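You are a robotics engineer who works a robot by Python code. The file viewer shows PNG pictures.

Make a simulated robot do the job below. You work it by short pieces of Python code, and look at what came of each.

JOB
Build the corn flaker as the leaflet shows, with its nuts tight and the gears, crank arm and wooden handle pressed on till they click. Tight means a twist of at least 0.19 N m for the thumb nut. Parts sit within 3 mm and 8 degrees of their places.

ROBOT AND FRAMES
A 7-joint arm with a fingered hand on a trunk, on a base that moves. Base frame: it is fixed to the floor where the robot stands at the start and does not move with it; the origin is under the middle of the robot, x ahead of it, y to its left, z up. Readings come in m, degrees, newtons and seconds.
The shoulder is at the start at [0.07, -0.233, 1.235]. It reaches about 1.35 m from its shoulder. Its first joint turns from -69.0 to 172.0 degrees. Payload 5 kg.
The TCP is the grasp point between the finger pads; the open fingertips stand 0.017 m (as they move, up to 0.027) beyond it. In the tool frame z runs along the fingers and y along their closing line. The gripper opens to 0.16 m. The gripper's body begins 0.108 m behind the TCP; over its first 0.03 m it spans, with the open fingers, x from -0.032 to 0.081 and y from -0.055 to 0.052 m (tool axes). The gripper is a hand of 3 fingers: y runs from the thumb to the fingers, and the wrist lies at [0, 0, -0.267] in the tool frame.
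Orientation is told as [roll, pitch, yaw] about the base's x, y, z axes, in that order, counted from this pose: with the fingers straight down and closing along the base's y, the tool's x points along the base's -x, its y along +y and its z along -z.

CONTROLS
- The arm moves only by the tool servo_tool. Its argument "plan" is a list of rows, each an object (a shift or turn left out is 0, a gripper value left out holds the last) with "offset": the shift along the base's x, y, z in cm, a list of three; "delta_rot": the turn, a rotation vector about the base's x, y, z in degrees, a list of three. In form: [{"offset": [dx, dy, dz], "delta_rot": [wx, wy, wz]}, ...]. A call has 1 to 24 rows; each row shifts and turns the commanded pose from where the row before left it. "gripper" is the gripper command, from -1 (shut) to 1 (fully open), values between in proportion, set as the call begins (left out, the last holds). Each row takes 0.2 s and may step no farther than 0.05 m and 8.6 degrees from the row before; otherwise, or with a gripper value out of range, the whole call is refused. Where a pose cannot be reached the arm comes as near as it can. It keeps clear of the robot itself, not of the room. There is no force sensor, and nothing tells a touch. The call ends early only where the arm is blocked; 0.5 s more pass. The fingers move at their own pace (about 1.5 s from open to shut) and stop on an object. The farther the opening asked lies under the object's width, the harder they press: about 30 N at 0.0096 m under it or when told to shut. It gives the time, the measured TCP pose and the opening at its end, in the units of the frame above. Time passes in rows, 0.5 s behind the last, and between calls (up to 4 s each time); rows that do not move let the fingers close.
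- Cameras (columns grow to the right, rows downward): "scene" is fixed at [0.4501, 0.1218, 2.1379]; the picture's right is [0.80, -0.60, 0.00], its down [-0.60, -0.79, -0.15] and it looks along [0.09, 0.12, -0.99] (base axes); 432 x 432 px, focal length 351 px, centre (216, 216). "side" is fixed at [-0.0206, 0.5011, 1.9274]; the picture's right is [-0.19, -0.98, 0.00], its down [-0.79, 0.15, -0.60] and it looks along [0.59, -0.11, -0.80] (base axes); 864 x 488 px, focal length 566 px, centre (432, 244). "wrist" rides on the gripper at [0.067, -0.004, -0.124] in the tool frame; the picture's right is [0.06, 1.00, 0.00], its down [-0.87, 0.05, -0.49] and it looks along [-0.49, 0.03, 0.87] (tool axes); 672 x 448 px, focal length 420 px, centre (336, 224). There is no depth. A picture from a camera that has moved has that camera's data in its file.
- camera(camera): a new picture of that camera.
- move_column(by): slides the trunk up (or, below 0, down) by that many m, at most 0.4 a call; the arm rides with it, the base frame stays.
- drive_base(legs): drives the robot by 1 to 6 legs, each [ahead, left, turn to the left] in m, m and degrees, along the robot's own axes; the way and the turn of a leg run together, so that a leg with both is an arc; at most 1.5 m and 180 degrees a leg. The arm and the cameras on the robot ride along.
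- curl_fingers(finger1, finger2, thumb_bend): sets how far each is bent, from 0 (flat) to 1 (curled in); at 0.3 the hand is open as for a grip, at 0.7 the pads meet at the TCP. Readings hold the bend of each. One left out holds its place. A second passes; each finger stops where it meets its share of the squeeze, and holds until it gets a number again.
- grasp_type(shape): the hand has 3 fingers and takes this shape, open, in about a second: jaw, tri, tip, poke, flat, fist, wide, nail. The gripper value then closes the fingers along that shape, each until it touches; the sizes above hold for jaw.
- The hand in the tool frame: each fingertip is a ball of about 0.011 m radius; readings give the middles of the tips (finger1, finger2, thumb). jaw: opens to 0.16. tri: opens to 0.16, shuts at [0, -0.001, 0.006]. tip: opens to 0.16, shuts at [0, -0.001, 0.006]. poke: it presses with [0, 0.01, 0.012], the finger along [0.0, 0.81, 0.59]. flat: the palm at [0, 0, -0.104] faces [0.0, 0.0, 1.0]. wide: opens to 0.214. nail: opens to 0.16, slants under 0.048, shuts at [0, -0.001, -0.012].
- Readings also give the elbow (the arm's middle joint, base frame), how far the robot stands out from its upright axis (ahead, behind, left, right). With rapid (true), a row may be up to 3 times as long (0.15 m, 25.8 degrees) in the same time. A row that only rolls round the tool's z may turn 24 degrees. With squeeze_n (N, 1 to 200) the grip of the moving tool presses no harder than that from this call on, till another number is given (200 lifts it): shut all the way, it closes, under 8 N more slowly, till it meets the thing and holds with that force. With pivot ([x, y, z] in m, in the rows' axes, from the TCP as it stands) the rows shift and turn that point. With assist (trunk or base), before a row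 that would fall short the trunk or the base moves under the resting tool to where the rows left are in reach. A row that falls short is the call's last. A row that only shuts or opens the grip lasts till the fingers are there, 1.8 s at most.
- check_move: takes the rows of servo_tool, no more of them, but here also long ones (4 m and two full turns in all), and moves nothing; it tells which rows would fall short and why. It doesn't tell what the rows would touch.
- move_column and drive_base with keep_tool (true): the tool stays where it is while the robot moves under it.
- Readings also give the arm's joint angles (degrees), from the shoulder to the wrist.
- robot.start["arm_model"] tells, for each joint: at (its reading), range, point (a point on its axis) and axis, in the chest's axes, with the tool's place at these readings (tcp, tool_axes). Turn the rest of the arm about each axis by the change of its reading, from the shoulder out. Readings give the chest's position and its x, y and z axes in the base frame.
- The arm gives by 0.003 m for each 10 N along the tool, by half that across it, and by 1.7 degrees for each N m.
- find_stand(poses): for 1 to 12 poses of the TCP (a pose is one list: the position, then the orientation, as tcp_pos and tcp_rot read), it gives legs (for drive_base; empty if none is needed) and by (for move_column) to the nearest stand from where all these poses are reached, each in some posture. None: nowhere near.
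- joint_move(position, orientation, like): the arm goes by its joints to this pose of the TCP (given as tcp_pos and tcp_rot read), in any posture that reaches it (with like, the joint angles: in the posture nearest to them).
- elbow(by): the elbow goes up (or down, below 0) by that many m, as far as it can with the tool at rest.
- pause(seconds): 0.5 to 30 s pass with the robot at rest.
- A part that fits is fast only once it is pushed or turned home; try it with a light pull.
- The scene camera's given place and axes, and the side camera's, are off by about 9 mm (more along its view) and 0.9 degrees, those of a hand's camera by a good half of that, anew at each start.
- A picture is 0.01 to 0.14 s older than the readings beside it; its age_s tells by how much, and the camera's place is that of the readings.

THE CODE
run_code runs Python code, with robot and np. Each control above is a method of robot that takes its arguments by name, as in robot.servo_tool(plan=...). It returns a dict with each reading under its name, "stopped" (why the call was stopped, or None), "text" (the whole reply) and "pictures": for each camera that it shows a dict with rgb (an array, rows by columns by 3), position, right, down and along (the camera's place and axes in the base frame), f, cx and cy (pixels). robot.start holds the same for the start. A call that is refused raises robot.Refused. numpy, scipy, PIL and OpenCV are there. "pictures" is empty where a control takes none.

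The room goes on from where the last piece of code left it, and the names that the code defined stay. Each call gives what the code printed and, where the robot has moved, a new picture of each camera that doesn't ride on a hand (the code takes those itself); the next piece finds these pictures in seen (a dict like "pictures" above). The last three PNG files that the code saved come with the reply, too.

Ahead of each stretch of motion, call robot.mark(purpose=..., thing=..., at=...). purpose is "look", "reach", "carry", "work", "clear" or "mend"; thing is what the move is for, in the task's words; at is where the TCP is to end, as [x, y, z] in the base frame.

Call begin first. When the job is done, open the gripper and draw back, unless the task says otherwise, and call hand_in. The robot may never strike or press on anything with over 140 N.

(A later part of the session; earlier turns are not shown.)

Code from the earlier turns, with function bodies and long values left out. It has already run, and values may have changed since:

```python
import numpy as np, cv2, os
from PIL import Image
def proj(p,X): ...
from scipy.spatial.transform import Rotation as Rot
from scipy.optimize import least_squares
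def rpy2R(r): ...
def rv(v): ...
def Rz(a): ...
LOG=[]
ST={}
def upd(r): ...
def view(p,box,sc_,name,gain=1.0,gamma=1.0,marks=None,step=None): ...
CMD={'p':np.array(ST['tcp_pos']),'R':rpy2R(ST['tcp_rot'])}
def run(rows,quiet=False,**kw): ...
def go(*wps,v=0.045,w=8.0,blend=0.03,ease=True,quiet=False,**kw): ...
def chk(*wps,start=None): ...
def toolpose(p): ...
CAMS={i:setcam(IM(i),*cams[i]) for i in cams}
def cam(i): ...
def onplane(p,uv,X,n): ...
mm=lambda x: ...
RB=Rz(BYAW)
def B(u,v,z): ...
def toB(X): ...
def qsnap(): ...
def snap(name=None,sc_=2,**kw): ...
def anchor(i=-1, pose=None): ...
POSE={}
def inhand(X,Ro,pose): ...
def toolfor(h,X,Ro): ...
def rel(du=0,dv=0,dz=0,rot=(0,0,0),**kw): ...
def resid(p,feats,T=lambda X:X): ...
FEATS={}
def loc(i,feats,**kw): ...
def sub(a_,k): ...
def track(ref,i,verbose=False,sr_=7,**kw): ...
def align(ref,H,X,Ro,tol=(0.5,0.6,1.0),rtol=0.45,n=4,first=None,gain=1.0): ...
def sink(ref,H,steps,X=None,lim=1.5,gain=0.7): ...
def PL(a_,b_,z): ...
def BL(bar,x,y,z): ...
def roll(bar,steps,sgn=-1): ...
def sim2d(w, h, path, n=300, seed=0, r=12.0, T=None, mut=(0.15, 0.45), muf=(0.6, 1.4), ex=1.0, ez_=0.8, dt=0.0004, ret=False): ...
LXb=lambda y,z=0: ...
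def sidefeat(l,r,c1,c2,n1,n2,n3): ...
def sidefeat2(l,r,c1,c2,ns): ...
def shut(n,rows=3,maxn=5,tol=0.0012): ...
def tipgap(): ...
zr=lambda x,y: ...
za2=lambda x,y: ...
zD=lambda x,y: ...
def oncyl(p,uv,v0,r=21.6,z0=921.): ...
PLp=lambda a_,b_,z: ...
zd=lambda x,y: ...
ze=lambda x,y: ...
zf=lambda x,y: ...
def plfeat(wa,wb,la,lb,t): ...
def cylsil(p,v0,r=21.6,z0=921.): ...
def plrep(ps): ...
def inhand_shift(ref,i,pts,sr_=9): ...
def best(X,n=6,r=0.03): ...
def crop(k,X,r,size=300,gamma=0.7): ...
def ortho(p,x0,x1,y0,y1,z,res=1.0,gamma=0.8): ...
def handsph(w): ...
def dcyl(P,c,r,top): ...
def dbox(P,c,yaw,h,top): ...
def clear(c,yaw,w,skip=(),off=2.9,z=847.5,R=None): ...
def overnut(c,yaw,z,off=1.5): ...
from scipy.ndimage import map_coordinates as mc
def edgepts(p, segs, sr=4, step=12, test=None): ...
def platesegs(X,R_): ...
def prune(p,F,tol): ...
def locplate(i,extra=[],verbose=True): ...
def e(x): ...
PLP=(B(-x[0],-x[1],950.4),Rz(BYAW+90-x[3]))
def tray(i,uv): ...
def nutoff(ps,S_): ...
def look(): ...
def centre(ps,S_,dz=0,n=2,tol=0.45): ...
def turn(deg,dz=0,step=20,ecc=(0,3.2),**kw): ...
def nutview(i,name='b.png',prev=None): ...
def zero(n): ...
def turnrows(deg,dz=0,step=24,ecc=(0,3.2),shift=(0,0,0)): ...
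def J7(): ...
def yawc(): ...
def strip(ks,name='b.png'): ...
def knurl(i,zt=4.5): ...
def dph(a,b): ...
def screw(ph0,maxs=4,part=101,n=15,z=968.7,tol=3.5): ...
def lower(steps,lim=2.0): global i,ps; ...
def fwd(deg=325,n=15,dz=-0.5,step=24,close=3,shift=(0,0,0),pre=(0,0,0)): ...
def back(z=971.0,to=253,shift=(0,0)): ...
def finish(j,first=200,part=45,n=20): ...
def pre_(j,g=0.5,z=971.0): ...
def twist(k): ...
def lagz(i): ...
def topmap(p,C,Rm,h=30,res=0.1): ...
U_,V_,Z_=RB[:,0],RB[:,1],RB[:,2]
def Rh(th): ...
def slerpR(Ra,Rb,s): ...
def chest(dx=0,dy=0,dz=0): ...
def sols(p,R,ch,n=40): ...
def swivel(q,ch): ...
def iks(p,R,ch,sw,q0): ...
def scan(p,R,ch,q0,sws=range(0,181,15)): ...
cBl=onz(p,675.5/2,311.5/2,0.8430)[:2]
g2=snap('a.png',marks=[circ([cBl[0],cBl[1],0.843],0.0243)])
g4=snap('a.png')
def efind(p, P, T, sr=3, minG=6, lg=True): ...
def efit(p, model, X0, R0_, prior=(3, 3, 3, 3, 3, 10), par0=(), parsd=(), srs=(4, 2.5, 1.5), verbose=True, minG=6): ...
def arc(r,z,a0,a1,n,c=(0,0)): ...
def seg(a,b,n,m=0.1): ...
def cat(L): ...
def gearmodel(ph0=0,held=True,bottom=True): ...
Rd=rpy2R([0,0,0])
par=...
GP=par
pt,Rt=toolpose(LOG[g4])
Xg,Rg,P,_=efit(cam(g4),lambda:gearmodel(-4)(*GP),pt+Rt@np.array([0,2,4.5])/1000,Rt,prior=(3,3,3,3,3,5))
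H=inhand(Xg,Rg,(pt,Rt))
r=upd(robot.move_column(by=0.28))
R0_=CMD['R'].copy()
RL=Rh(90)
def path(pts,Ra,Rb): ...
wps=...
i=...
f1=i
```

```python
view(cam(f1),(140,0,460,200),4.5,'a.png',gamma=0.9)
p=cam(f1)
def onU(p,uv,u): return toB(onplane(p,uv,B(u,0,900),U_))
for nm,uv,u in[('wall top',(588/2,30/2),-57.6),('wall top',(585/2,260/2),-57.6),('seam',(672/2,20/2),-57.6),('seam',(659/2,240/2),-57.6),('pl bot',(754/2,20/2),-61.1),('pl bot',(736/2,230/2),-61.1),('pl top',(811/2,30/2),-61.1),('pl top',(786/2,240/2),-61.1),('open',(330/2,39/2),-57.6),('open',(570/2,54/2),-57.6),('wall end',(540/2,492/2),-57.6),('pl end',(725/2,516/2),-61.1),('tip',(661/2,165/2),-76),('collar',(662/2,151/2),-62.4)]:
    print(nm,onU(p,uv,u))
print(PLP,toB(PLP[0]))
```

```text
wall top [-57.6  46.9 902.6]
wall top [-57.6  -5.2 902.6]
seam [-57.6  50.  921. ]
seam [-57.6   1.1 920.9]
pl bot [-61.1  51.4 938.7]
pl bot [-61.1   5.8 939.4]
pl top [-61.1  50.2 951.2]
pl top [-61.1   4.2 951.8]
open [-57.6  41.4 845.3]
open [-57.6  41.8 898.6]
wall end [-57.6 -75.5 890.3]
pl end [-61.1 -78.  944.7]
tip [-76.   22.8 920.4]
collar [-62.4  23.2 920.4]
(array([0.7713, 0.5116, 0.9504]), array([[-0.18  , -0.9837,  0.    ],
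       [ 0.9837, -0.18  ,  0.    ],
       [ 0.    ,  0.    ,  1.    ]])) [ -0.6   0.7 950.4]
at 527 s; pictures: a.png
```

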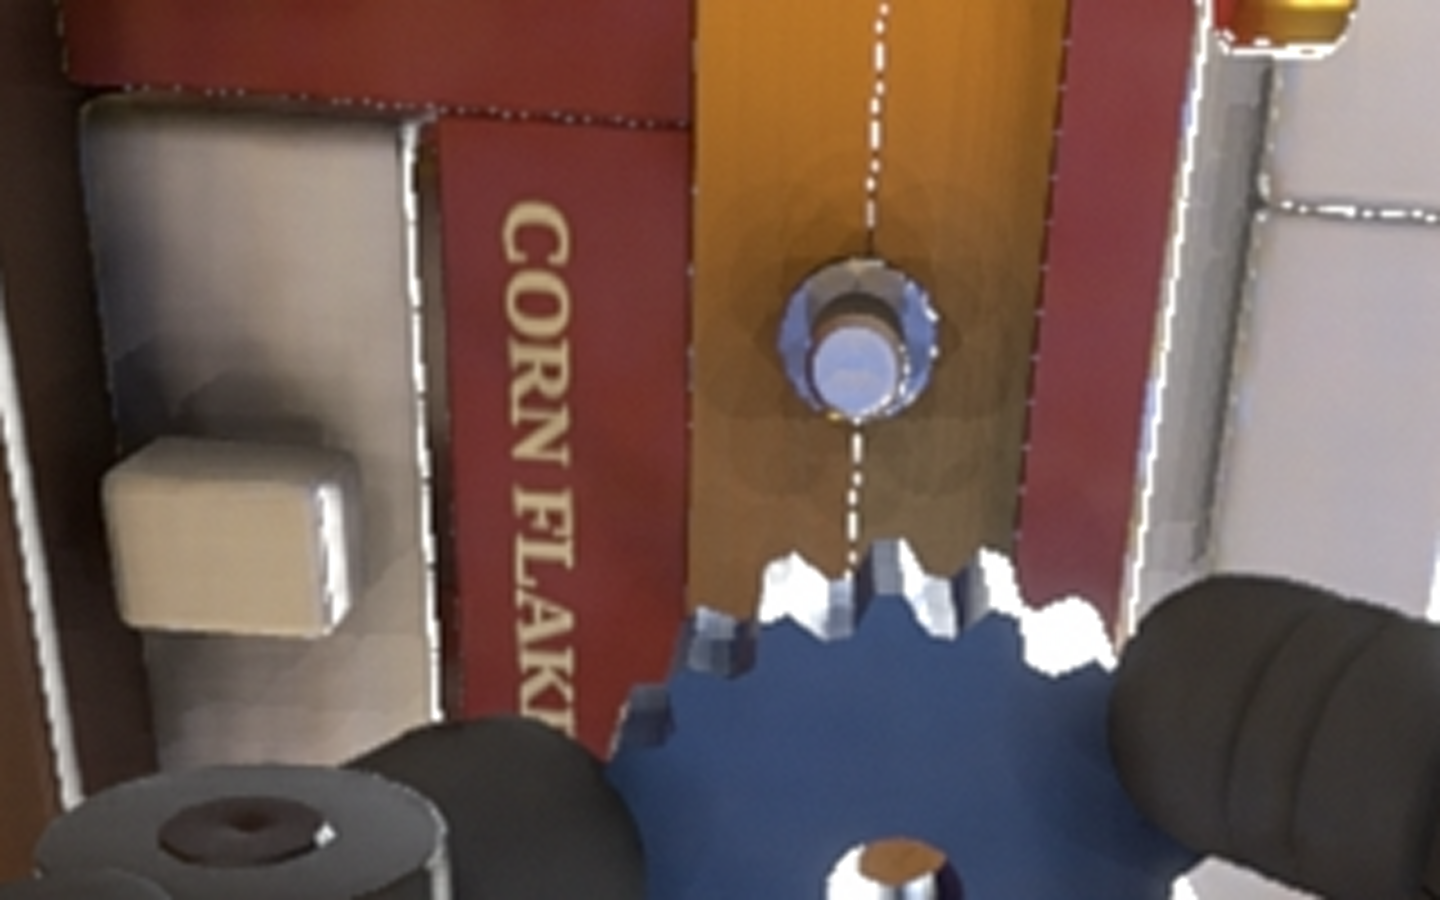

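```python
RF=np.stack([V_,Z_,U_],1)   # plane axes: x=v, y=z
def patch(p,C,h,res=0.25):
    a=topmap(p,C,RF,h,res).astype(np.float32);return np.log(a+12)
def lineF(p,a,b,n,sr=3,minG=8):
    P,T=seg(B(*a),B(*b),n,0.0);k,uv,_=efind(p,P,T,sr,minG);return ([B(*a),B(*b)],list(uv)) if len(k) else None
def occl(p,uv):
    # true where the hand or the held part covers the picture
    u,v=uv;return OCC[int(np.clip(v,0,447)),int(np.clip(u,0,671))]>0
def mkocc(i,extra):
    m=np.zeros((448,672),np.uint8)
    cv2.fillPoly(m,[np.array([(0,205),(90,205),(140,160),(240,152),(290,160),(290,260),(250,290),(140,330),(135,448),(0,448)]),np.array([(380,120),(440,120),(550,135),(672,185),(672,448),(495,448),(490,370),(420,310),(372,260)])],255)
    for e_ in extra: cv2.fillConvexPoly(m,cv2.convexHull(proj(cam(i),e_).astype(np.int32)),255)
    return cv2.dilate(m,np.ones((7,7),np.uint8))
FL={'walltop':[(-57.6,-72,902.6),(-57.6,72,902.6)],'plbot':[(-61.7,-75,939.1),(-61.7,75,939.1)],'open':[(-57.6,41.5,846),(-57.6,41.5,876)],
    'wallR':[(-57.6,-75.5,850),(-57.6,-75.5,900)]}
TXT=[(-57.6,v,887.5) for v in(29,21,13,5,-3,-11,-19)]
def frontF(i,sr=3):
    p=cam(i);F=[]
    for nm,(a,b) in FL.items():
        f=lineF(p,a,b,30 if abs(a[1]-b[1])>1 else 14,sr)
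        if f:
            uv=[q for q in f[1] if not occl(p,q)]
            if uv: F.append((f[0],uv))
    for t in TXT:
        C=B(*t);r0=cam(TREF)
        if any(occl(p,proj(p,C+V_*s*0.005+Z_*z*0.005)) or min(proj(p,C+V_*s*0.007)[1],448-proj(p,C)[1])<2 for s in(-1,1) for z in(-1,1)) or t not in TOK: continue
        M=cv2.matchTemplate(patch(p,C,8),patch(r0,C,5),cv2.TM_CCOEFF_NORMED);y,x=np.unravel_index(M.argmax(),M.shape)
        if M[y,x]<0.7 or min(x,y)==0 or max(x,y)==M.shape[0]-1: continue
        d=(np.array([sub(M[y],x),sub(M[:,x],y)])-12)*0.25
        F.append((C,proj(p,C+(V_*d[0]+Z_*d[1])/1000)))
    return F
def locfront(i,verbose=True,sr=0.12):
    CAMS.pop(i,None);loc(i,frontF(i,5),verbose=False,spx=1.0,sr=sr)
    F=frontF(i,2.5);ps=loc(i,F,verbose=False,spx=0.6,sr=sr);e=resid(cam(i),F)
    if verbose: print('locfront',i,'n',len(e),'med',round(float(np.median(np.abs(e))),2),'max',round(float(np.abs(e).max()),1),'corr',((ps[0]-toolpose(LOG[i])[0])@RB*1000).round(1),'at',toB(ps[0]))
    return ps
def gearin(i,H,ph=-4,verbose=False):
    pt,Rt=POSE[i] if i in POSE else toolpose(LOG[i])
    Xg,Rg,P,_=efit(cam(i),lambda:gearmodel(ph)(*GP),pt+Rt@H[0],Rt@H[1],prior=(2,2,2,2,2,3),verbose=verbose,srs=(3,1.5));return inhand(Xg,Rg,(pt,Rt)),P
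def showH(H): return mm(H[0]),Rot.from_matrix(H[1]).as_rotvec(degrees=True).round(2)
pt,Rt=toolpose(LOG[f1]);H,P=gearin(f1,H,verbose=True);print(showH(H))
OCC=mkocc(f1,[P]);TREF=f1;TOK=[t for t in TXT if t[1]>-5]
ps=locfront(f1);print([(len(np.reshape(f[1],(-1,2)))) for f in FEATS[f1]],resid(cam(f1),FEATS[f1]).round(1))
def shaftm(ut=-76,uc=-62.4,rt=3.75,rc=7.6): return cat([arc(rt,ut,0,345,20),arc(rc,uc,20,160,8),arc(rc,uc,200,340,8)])
Xs,Rs,P2,par=efit(cam(f1),lambda rt,rc:shaftm(rt=rt,rc=rc),B(0,23,920.5),RF,prior=(1,1,0.01,0.01,0.01,0.01),par0=(3.9,7.6),parsd=(.5,.3),srs=(2,1.2));print(toB(Xs))
view(cam(f1),(140,0,460,280),4,'a.png',marks=list(P)+list(P2)+[q for f in FEATS[f1] for q in np.reshape(f[1],(-1,2))])
```

```text
efit corr [ 0.15 -0.16  0.14 -1.99  1.09  0.09] par [] n 122 in 75 med 0.33
(array([-0.9,  2.3,  3.9]), array([-0.53,  1.29, -1.19]))
locfront 242 n 42 med 0.24 max 2.5 corr [-1.3  0.4  0.1] at [-141.6   -2.6  923.6]
[11, 9, 12, 1, 1, 1, 1, 1] [ 0.4  0.3  0.6  0.2 -0.1  0.5  0.   0.5  0.4  0.5  0.2 -0.1 -0.4 -0.7 -0.5 -0.1 -0.2 -0.2 -0.7 -0.1  0.7  1.8  1.5 -2.2 -0.5 -0.7 -1.3 -1.6 -0.1  0.1 -0.3
  2.5  0.2 -0.2  0.1 -0.2  0.1 -0.2  0.1 -0.2  0.1 -0.2]
efit corr [ 0.01 -0.18 -0.   -0.    0.    0.  ] par [4.12 8.06] n 36 in 27 med 0.17
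[ -0.   23.  920.3]
at 527 s; pictures: a.png
```

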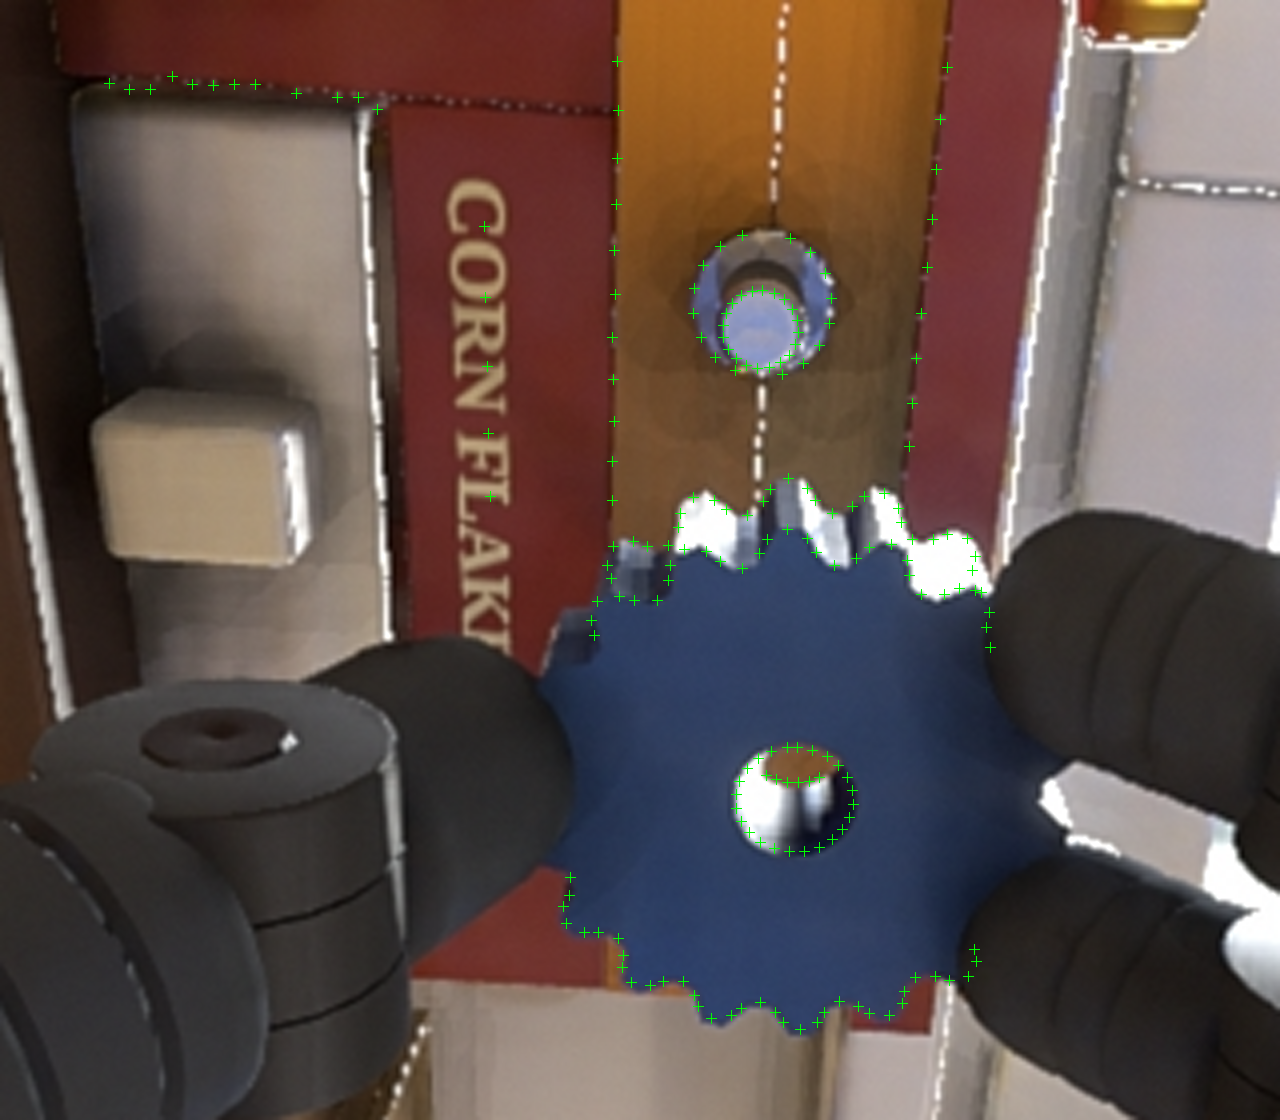

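```python
FL.pop('open');H=(np.array([-1.0,2.3,3.85])/1000,rv([1.0,0.4,-1.25]));HB=H
SH=(23.0,920.4)
def gtarget(u): return B(u,SH[0],SH[1])
def goff(ps,H):
    X=ps[0]+ps[1]@H[0];Ro=ps[1]@H[1];Xb=X+Ro[:,2]*GP[5]/1000;a=toB(Xb)
    w=np.degrees(np.cross(Ro[:,2],U_))@RB
    b=(Xb-B(0,SH[0],SH[1]))@RB*1000
    return b[0],-b[1:],w
anchor(pose=ps)
p1,R1=toolfor(H,gtarget(-95.5),RL@rv([0,0,-1.25]))
go((B(-120,14,920.5)+(p1-gtarget(-95.5))*0,R1),(p1,R1),v=0.015,blend=0.01)
i=qsnap()['i'];OCC=mkocc(f1,[P]);ps=locfront(i);print(goff(ps,H))
view(cam(i),(0,0,672,448),2,'a.png',gamma=0.8,marks=[q for f in FEATS[i] for q in np.reshape(f[1],(-1,2))]+[np.array([B(-63.5,23,920.4),B(-76,23,920.4)]),np.array([B(-63.5,-23,920.4),B(-95.5,-23,920.4)])]);f2=i
```

```text
t 528.4 tcp [0.6713 0.5128 0.917 ] [90.9, 0.1, -80.3] err mm [ 1.3 -4.4 -1. ] deg [ 0.08  0.12 -0.05] w 0.0348 q [15.0, 11.5, -80.4, 91.8, 68.3, -12.3, 12.3]
locfront 243 n 49 med 0.34 max 2.3 corr [-1.7  1.6  0.9] at [-100.5   21.4  917.8]
(np.float64(-83.40635689465152), array([2.5619, 0.2707]), array([ 0.    , -0.0725, -0.2268]))
at 528 s; pictures: scene, side, a.png
```

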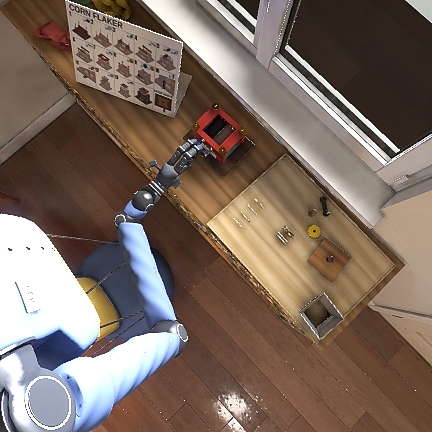

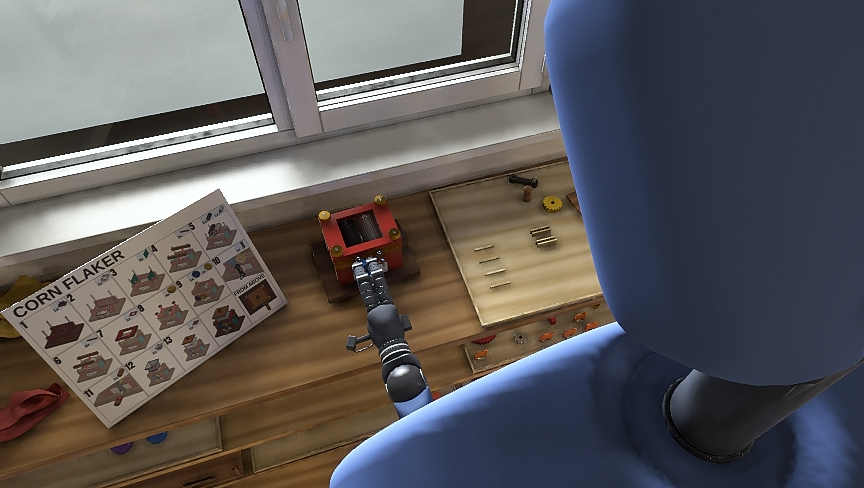

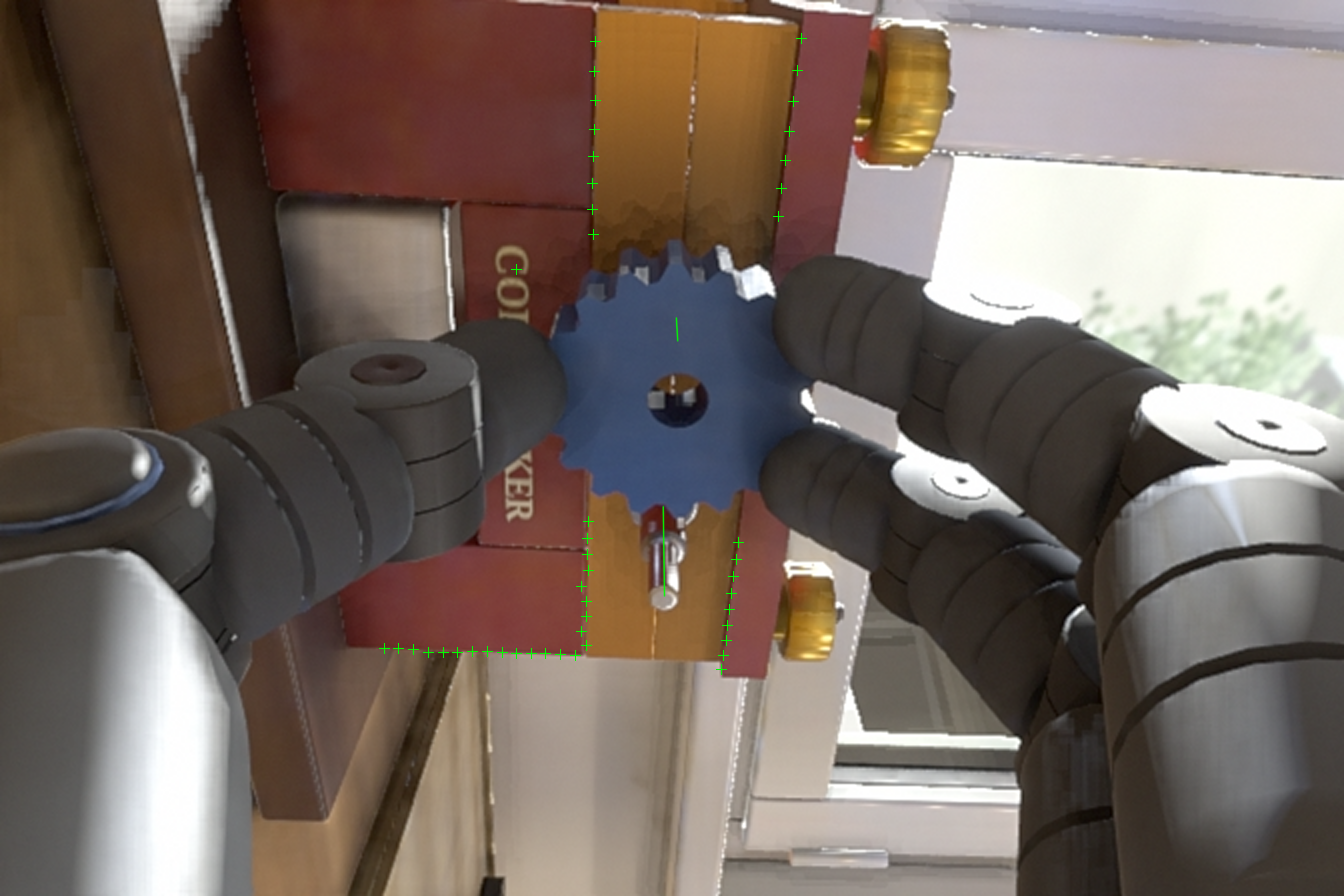

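```python
def linepos(i,a,b,n=12,sr=4,u=None):
    f=lineF(cam(i),a,b,n,sr);q=np.array([onU(cam(i),uv,a[0]) for uv in f[1] if not occl(cam(i),uv)]);return np.median(q,0).round(2),q.std(0).round(2),len(q)
for k in(f1,f2):
    for nm,(a,b) in {'L':[(-57.6,75.5,868),(-57.6,75.5,900)],'R':[(-57.6,-75.5,865),(-57.6,-75.5,900)],'top':[(-57.6,10,902.6),(-57.6,70,902.6)],'plR':[(-61.7,-77.5,940),(-61.7,-77.5,949)],'bot':[(-57.6,45,840.4),(-57.6,72,840.4)]}.items():
        try: print(k,nm,*linepos(k,a,b))
        except Exception as e: print(k,nm,'none')
print(onU(cam(f2),(530/2,207/2),-57.6),onU(cam(f2),(535/2,547/2),-57.6),onU(cam(f2),(560/2,3/2),-57.6),onU(cam(f2),(663/2,600/2),-95.5))
view(cam(f2),(200,0,500,150),4.5,'a.png',gamma=0.8);view(cam(f2),(200,220,450,350),5,'b.png',gamma=0.8)
print(showH(gearin(f2,H,verbose=True)[0]))
```

```text
242 L none
numpy/_core/fromnumeric.py:3860: RuntimeWarning: Mean of empty slice.
  return _methods._mean(a, axis=axis, dtype=dtype,
numpy/_core/_methods.py:144: RuntimeWarning: invalid value encountered in scalar divide
  ret = ret.dtype.type(ret / rcount)
numpy/_core/_methods.py:222: RuntimeWarning: Degrees of freedom <= 0 for slice
  ret = _var(a, axis=axis, dtype=dtype, out=out, ddof=ddof,
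numpy/_core/_methods.py:180: RuntimeWarning: invalid value encountered in divide
  arrmean = um.true_divide(arrmean, div, out=arrmean,
numpy/_core/_methods.py:214: RuntimeWarning: invalid value encountered in scalar divide
  ret = ret.dtype.type(ret / rcount)
242 R nan nan 0
242 top [-57.6  29.1 902.8] [ 0.   12.49  0.12] 8
242 plR [-61.7  -77.95 947.  ] [0.   0.08 0.93] 4
242 bot [-57.6  45.  840.4] [0. 0. 0.] 1
243 L none
243 R [-57.6 -75.5 882.5] [ 0.    0.28 11.01] 12
243 top [-57.6  53.6 902.8] [ 0.   10.91  0.09] 7
243 plR [-61.7 -77.5 944.5] [0.   0.09 2.83] 12
243 bot [-57.6  58.4 840.1] [0.   8.49 0.11] 12
[-57.6  42.1 890.4] [-57.6 -40.5 890. ] [-57.6  78.  896.4] [-95.5 -24.  920.2]
efit corr [ 0.28  0.   -0.44 -0.34  0.42  0.61] par [] n 123 in 91 med 0.26
(array([-0.7,  2.3,  3.4]), array([ 0.67,  0.82, -0.63]))
at 528 s; pictures: a.png, b.png
```

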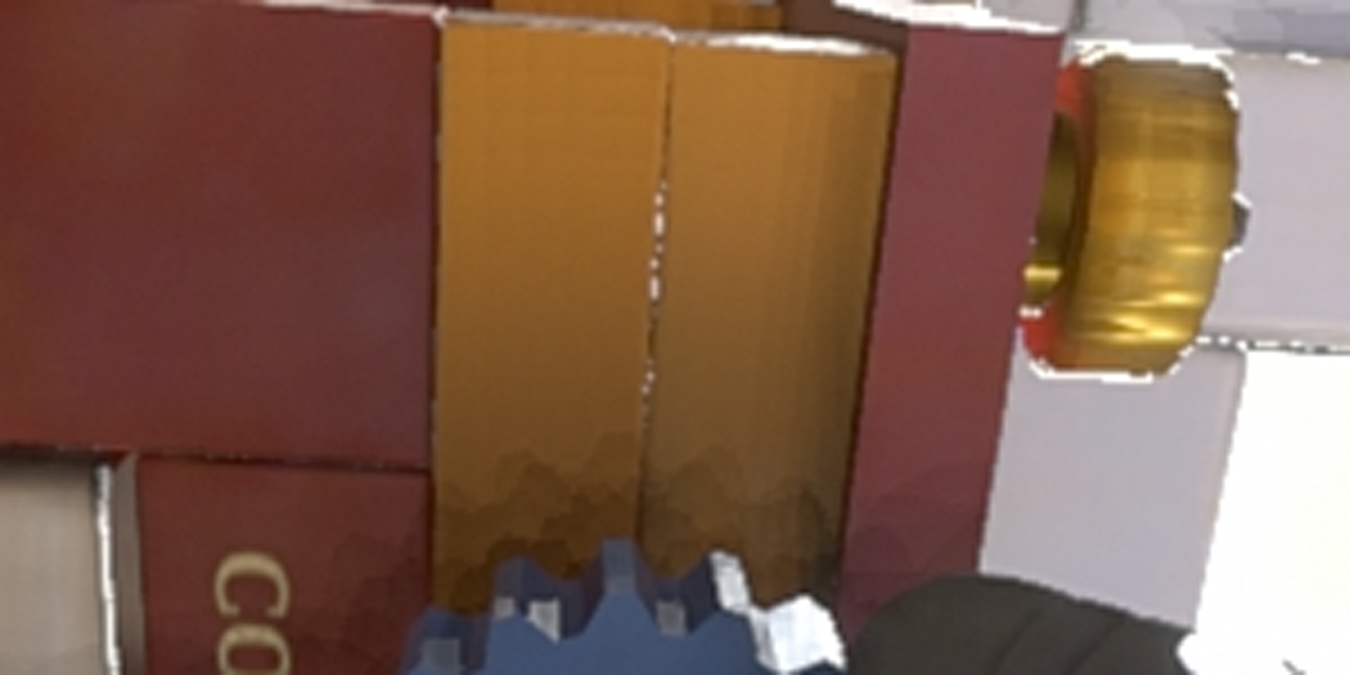

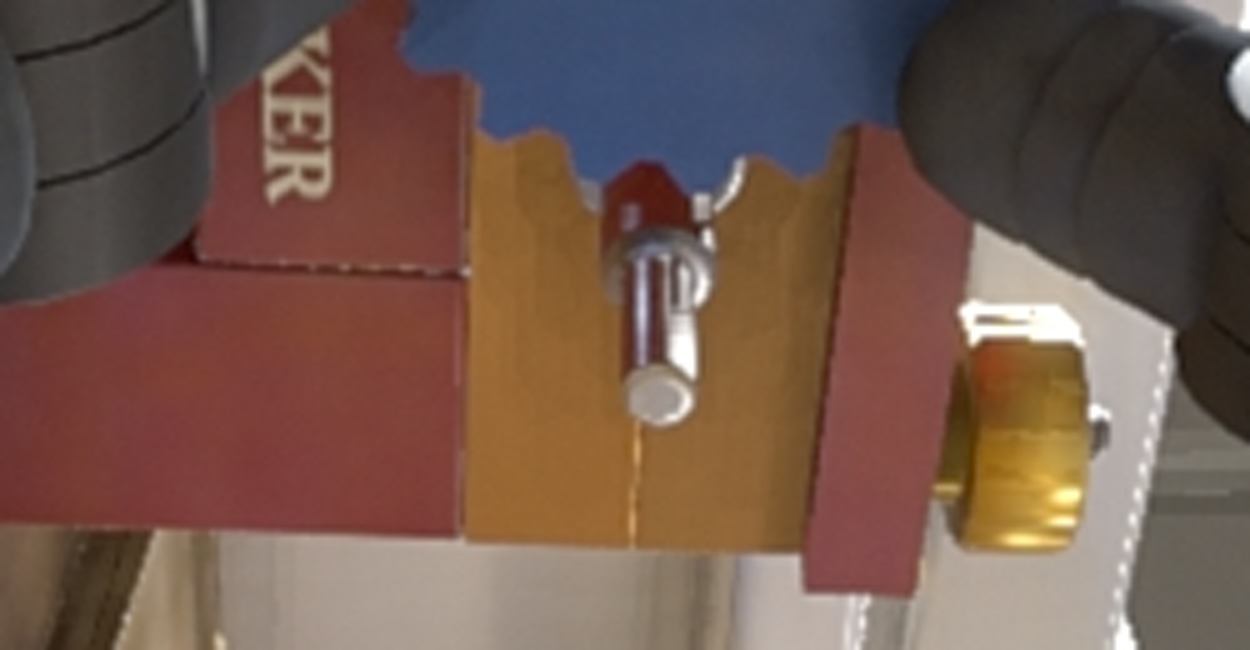

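```python
FL['plR']=[(-61.7,-77.6,940.5),(-61.7,-77.6,949)];FL['bot']=[(-57.6,45,840.2),(-57.6,72,840.2)];FL['walltop']=[(-57.6,-72,902.75),(-57.6,72,902.75)]
H=(np.array([-0.85,2.3,3.7])/1000,rv([0.9,0.5,-1.0]))
def lookf():
    i=qsnap()['i'];ps=locfront(i,verbose=False);u,d,w=goff(ps,H)
    print(i,'back at u',round(u,1),'off v,z',d.round(2),'tilt',w[1:].round(2),'lag',((ps[0]-CMD['p'])@RB*1000).round(1),'n',len(resid(cam(i),FEATS[i])),'seam',np.round(seamv(i),1));return i,ps
def seamv(i,v0=41.8):
    p=cam(i);m=topmap(p,B(-57.6,v0,891),RF,8,0.1).astype(float).sum(2)[20:-20];pr=np.median(m,0);pr=pr-cv2.GaussianBlur(pr[None],(0,0),12)[0];k=np.argmin(pr[40:120])+40
    return v0+(k-80)*0.1
print(seamv(f1),seamv(f2))
anchor(pose=ps)
rel(3.2,2.4,0.2,quiet=True,v=0.006,ease=False);i,ps=lookf()
```

```text
41.599999999999994 42.3
244 back at u -79.9 off v,z [-0.55  0.46] tilt [ 0.01 -0.16] lag [ 0.4  0.6 -0.4] n 92 seam 42.4
at 529 s; pictures: scene, side
```

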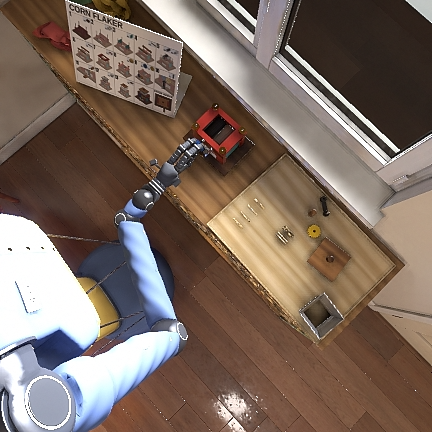

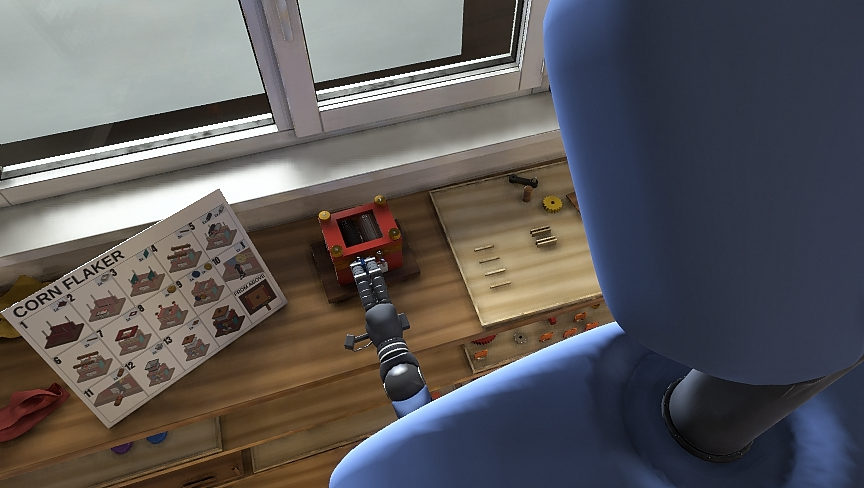

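```python
robot.mark(purpose='work',thing='blue gear',at=B(-79,24,918).tolist())
rel(7.0,0,0.4,quiet=True,v=0.004,ease=False);i,ps=lookf();print(showH(gearin(i,H)[0]))
view(cam(i),(240,100,440,280),4,'a.png',gamma=0.7)
```

```text
245 back at u -78.1 off v,z [-0.88  0.59] tilt [ 0.06 -0.28] lag [-4.7  0.9 -1. ] n 91 seam 42.5
(array([-1.1,  2.1,  2.2]), array([ 1.36,  0.84, -0.06]))
at 530 s; pictures: scene, side, a.png
```

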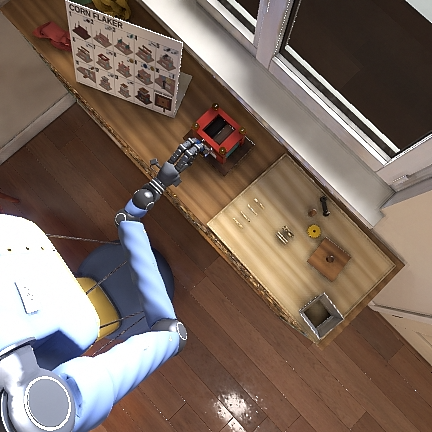

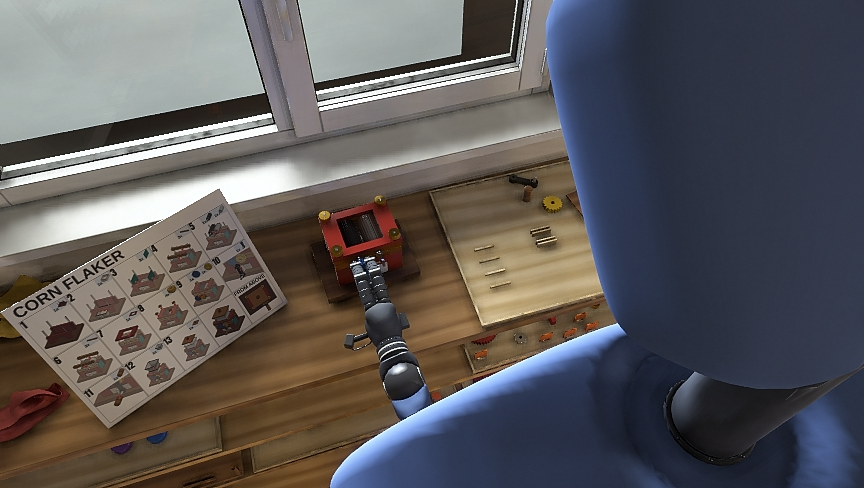

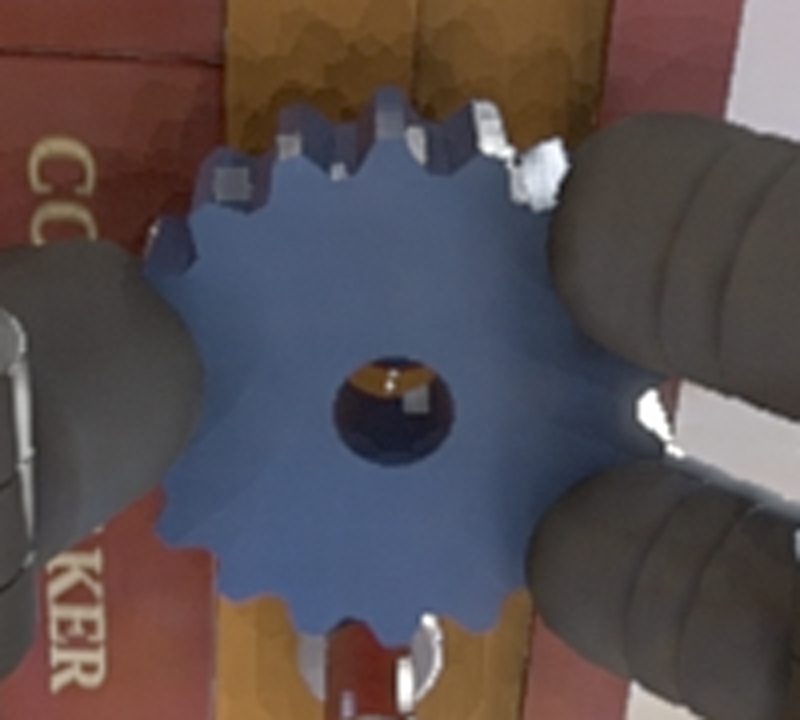

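```python
Hc,Pc=gearin(i,H,verbose=True);Xg=ps[0]+ps[1]@Hc[0];Rg=ps[1]@Hc[1];Xb=Xg+Rg[:,2]*GP[5]/1000;print(toB(Xg),toB(Xb))
m=topmap(cam(i),Xb,RF,10,0.025);m=(255*(m/255.)**0.6).astype(np.uint8).copy()
cv2.circle(m,(400,400),int(GP[4]/0.025),(0,255,0),1);cv2.drawMarker(m,(400,400),(0,255,0))
m2=topmap(cam(i-1),Xb-U_*0.0003,RF,10,0.025);m2=(255*(m2/255.)**0.6).astype(np.uint8).copy()
Image.fromarray(np.hstack([m,m2])).save('a.png')
```

```text
efit corr [-0.19 -0.22 -1.54  0.46  0.35  0.94] par [] n 116 in 89 med 0.24
[-92.9  23.6 919.6] [-79.6  23.8 919.5]
at 530 s; pictures: a.png
```

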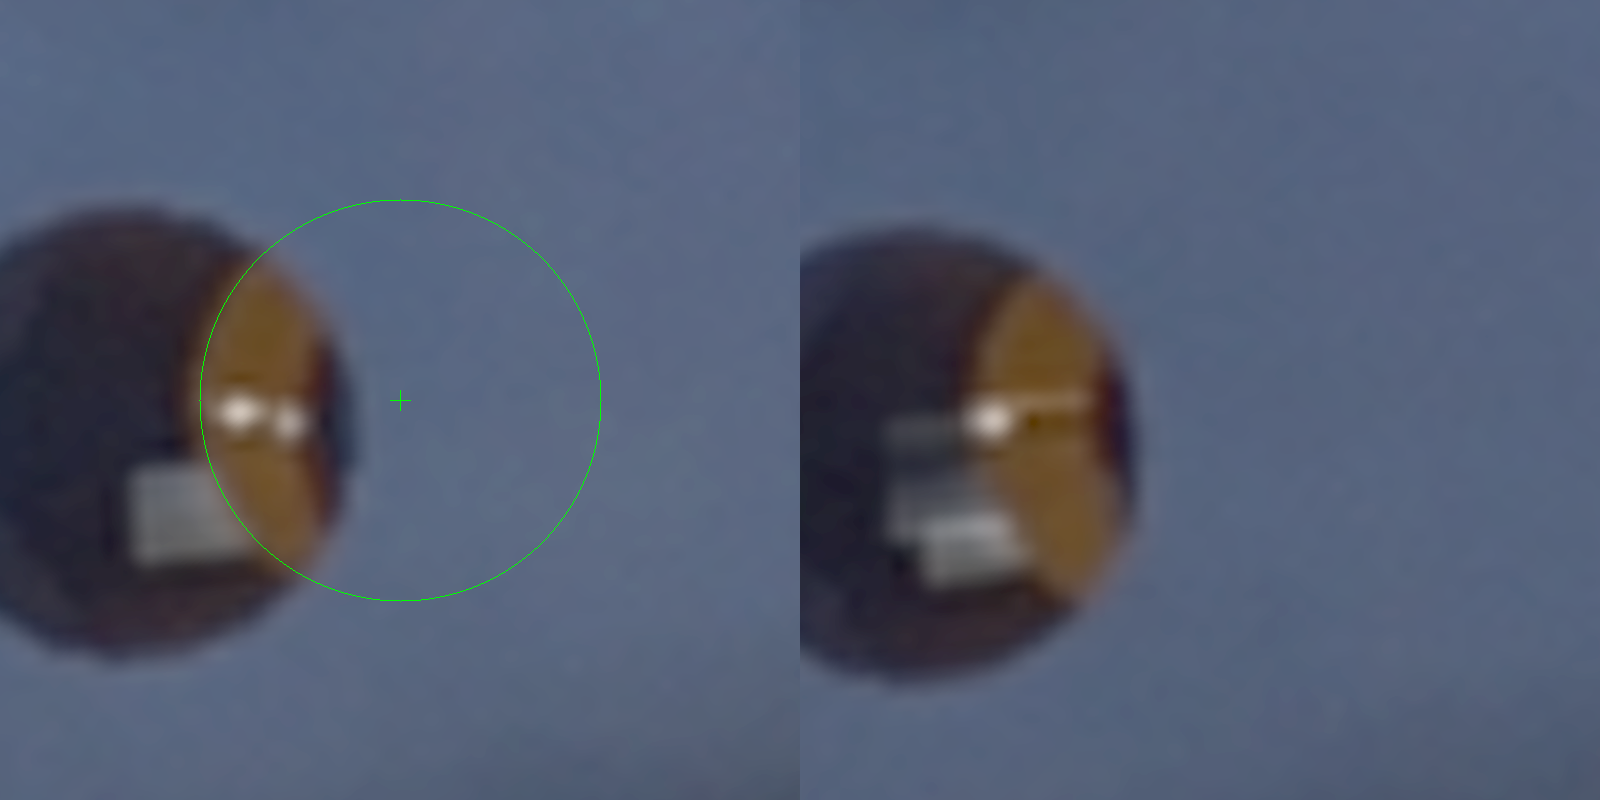

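```python
X=B(-76,23,921);c=[b for b in best(X,n=60) if b[1] in POSE and b[1]<240];print([(round(b[0],3),b[1]) for b in c])
def utop(k):
    m=topmap(cam(k),B(-75,0,920.5),RB,35,0.1);m=(255*(m/255.)**0.7).astype(np.uint8).copy()
    for u in range(-100,-50,5):
        x=int((u+110)/0.1);cv2.line(m,(x,330),(x,370),(0,255,0),1);cv2.putText(m,str(-u),(x-10,325),0,0.45,(0,255,0),1)
    for v in(-23,23): cv2.line(m,(0,int((v+35)/0.1)),(700,int((v+35)/0.1)),(0,255,0),1)
    cv2.putText(m,str(k),(5,25),0,0.8,(0,255,0),1);return m
ks=[b[1] for b in c if cam(b[1])['position']@U_<B(-70,0,0)@U_+0.0][:4];print(ks)
Image.fromarray(np.vstack([np.hstack([utop(k) for k in ks[:2]]),np.hstack([utop(k) for k in ks[2:4]])])).save('a.png')
```

```text
[(np.float64(0.157), 63), (np.float64(0.157), 64), (np.float64(0.162), 62), (np.float64(0.162), 144), (np.float64(0.163), 152), (np.float64(0.166), 208), (np.float64(0.168), 57), (np.float64(0.168), 156), (np.float64(0.168), 115), (np.float64(0.169), 51), (np.float64(0.17), 159), (np.float64(0.17), 52), (np.float64(0.17), 55), (np.float64(0.17), 158), (np.float64(0.17), 56), (np.float64(0.171), 157), (np.float64(0.175), 96), (np.float64(0.175), 97), (np.float64(0.176), 111), (np.float64(0.177), 110), (np.float64(0.18), 71), (np.float64(0.18), 151), (np.float64(0.181), 155), (np.float64(0.182), 109), (np.float64(0.182), 95), (np.float64(0.183), 131), (np.float64(0.184), 160), (np.float64(0.184), 48), (np.float64(0.184), 70), (np.float64(0.186), 108), (np.float64(0.188), 107), (np.float64(0.189), 161), (np.float64(0.19), 207), (np.float64(0.194), 69), (np.float64(0.195), 162), (np.float64(0.195), 114)]
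[152, 208, 159, 158]
at 530 s; pictures: a.png
```

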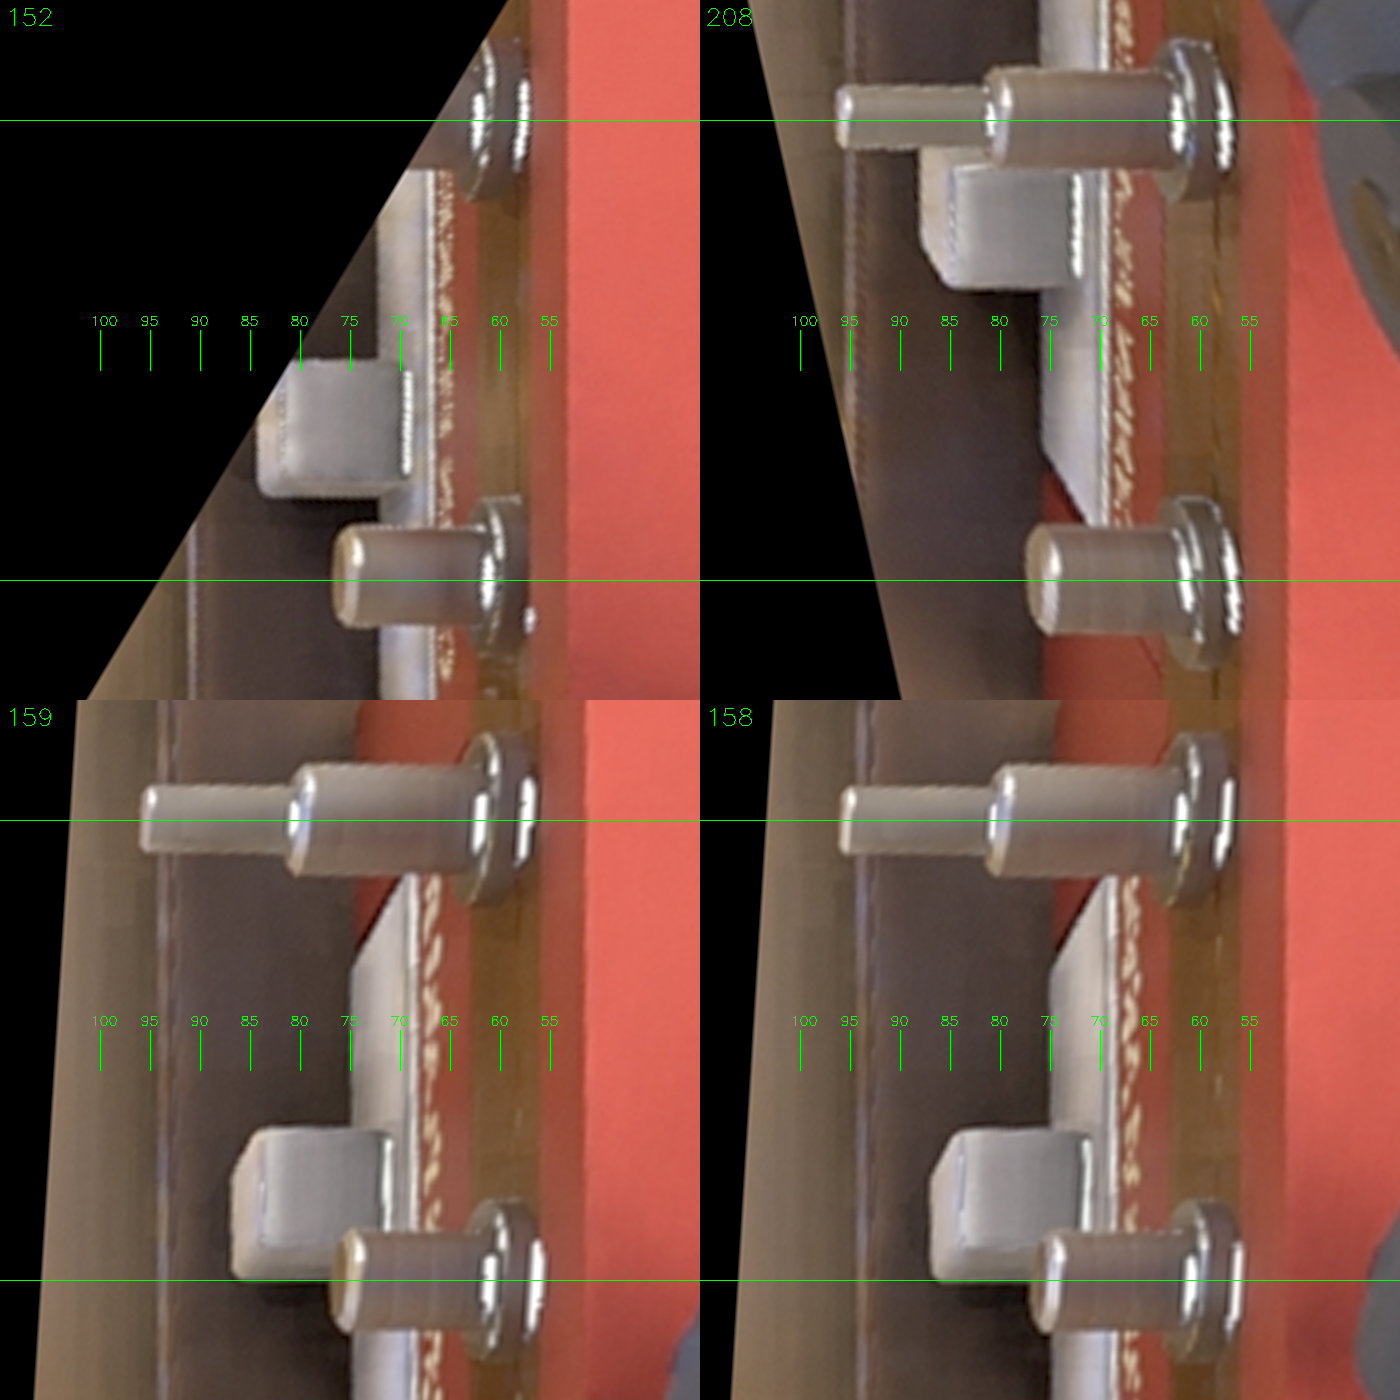

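```python
robot.mark(purpose='mend',thing='blue gear',at=B(-95,26,918).tolist())
def holeview(i,name='a.png'):
    Hc,Pc=gearin(i,H);ps=POSE[i];Xg=ps[0]+ps[1]@Hc[0];Rg=ps[1]@Hc[1];Xb=Xg+Rg[:,2]*GP[5]/1000;print('gear front',toB(Xg),'back',toB(Xb),showH(Hc))
    m=topmap(cam(i),Xb-V_*0.003,RF,10,0.03);m=(255*(m/255.)**0.6).astype(np.uint8).copy()
    cv2.circle(m,(433,333),int(GP[4]/0.03),(0,255,0),1);cv2.drawMarker(m,(433,333),(0,255,0))
    a=cv2.resize(view(cam(i),(240,100,440,280),4,None,gamma=0.7),(740,m.shape[0]))
    Image.fromarray(np.hstack([m,a])).save(name);return Hc
run([{'offset':(RB@[-0.4,0,0]).tolist()},{'offset':(RB@[0,0.2,0.03]).tolist()}],quiet=True);i,ps=lookf();holeview(i)
```

```text
246 back at u -78.4 off v,z [-1.77  0.39] tilt [-0.03 -0.21] lag [-1.1 -0.2 -1. ] n 92 seam 42.9
gear front [-93.   24.4 919.6] back [-79.7  24.6 919.7] (array([-1.2,  1.9,  2.4]), array([ 0.66,  1.14, -0.16]))
at 531 s; pictures: scene, side, a.png
```

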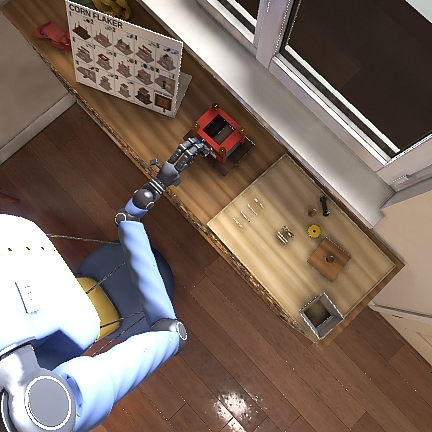

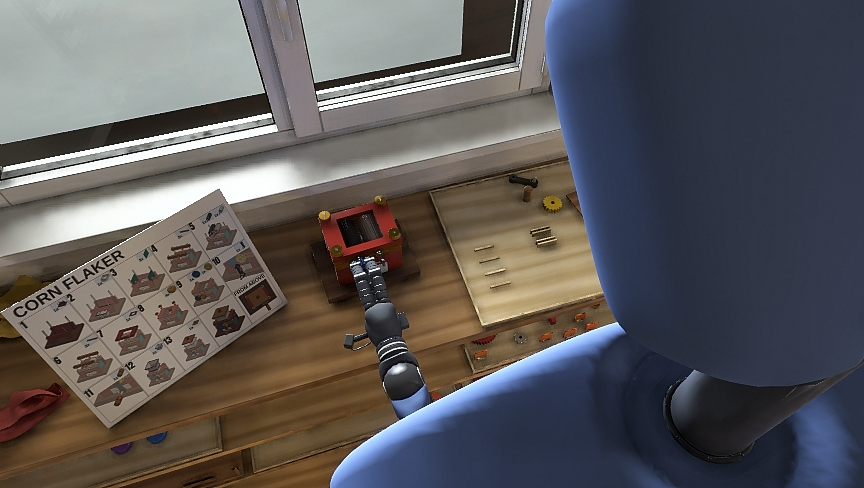

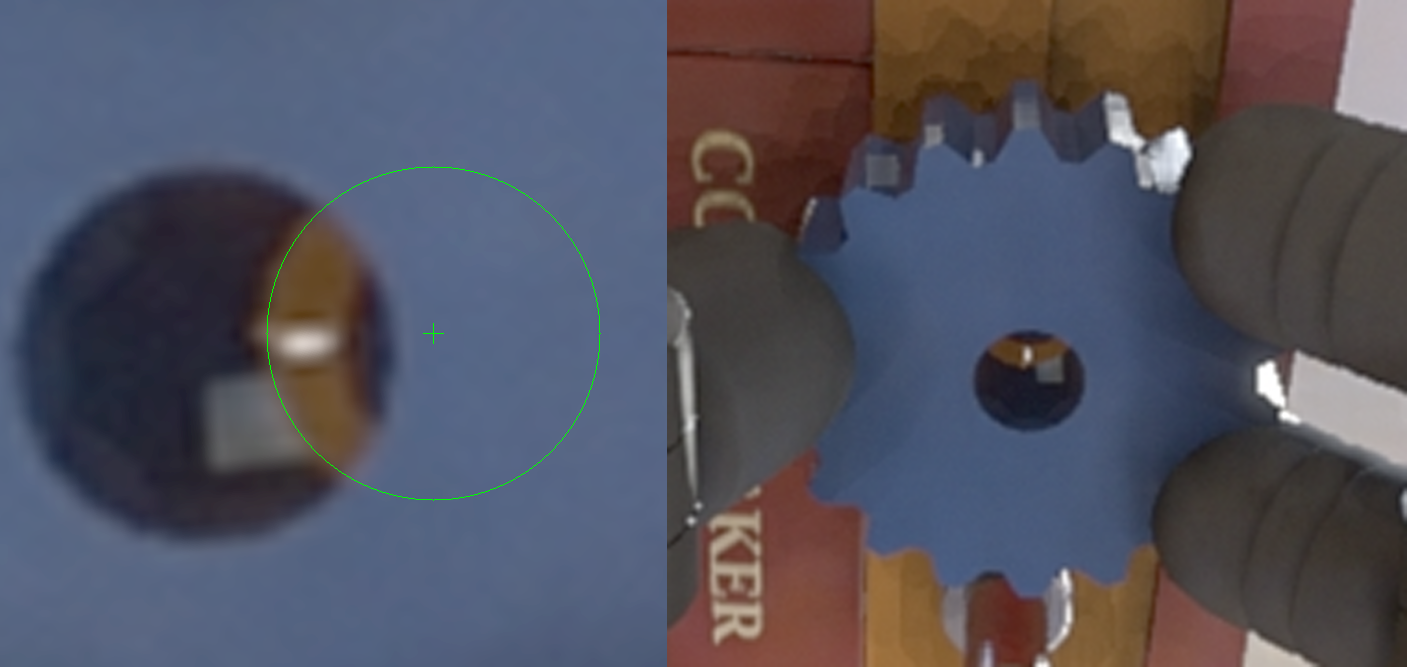

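```python
run([{'offset':(RB@[-0.15,0.05,0]).tolist()},{'offset':(RB@[0,0.15,0.02]).tolist()}],quiet=True);i,ps=lookf();holeview(i)
```

```text
247 back at u -78.3 off v,z [-3.89 -0.39] tilt [ 0.05 -0.23] lag [ 0.6 -0.1 -0.5] n 92 seam 42.7
gear front [-92.6  26.7 920.4] back [-79.3  26.8 920.5] (array([-1. ,  2. ,  2.7]), array([ 0.54,  0.8 , -0.36]))
at 531 s; pictures: scene, side, a.png
```

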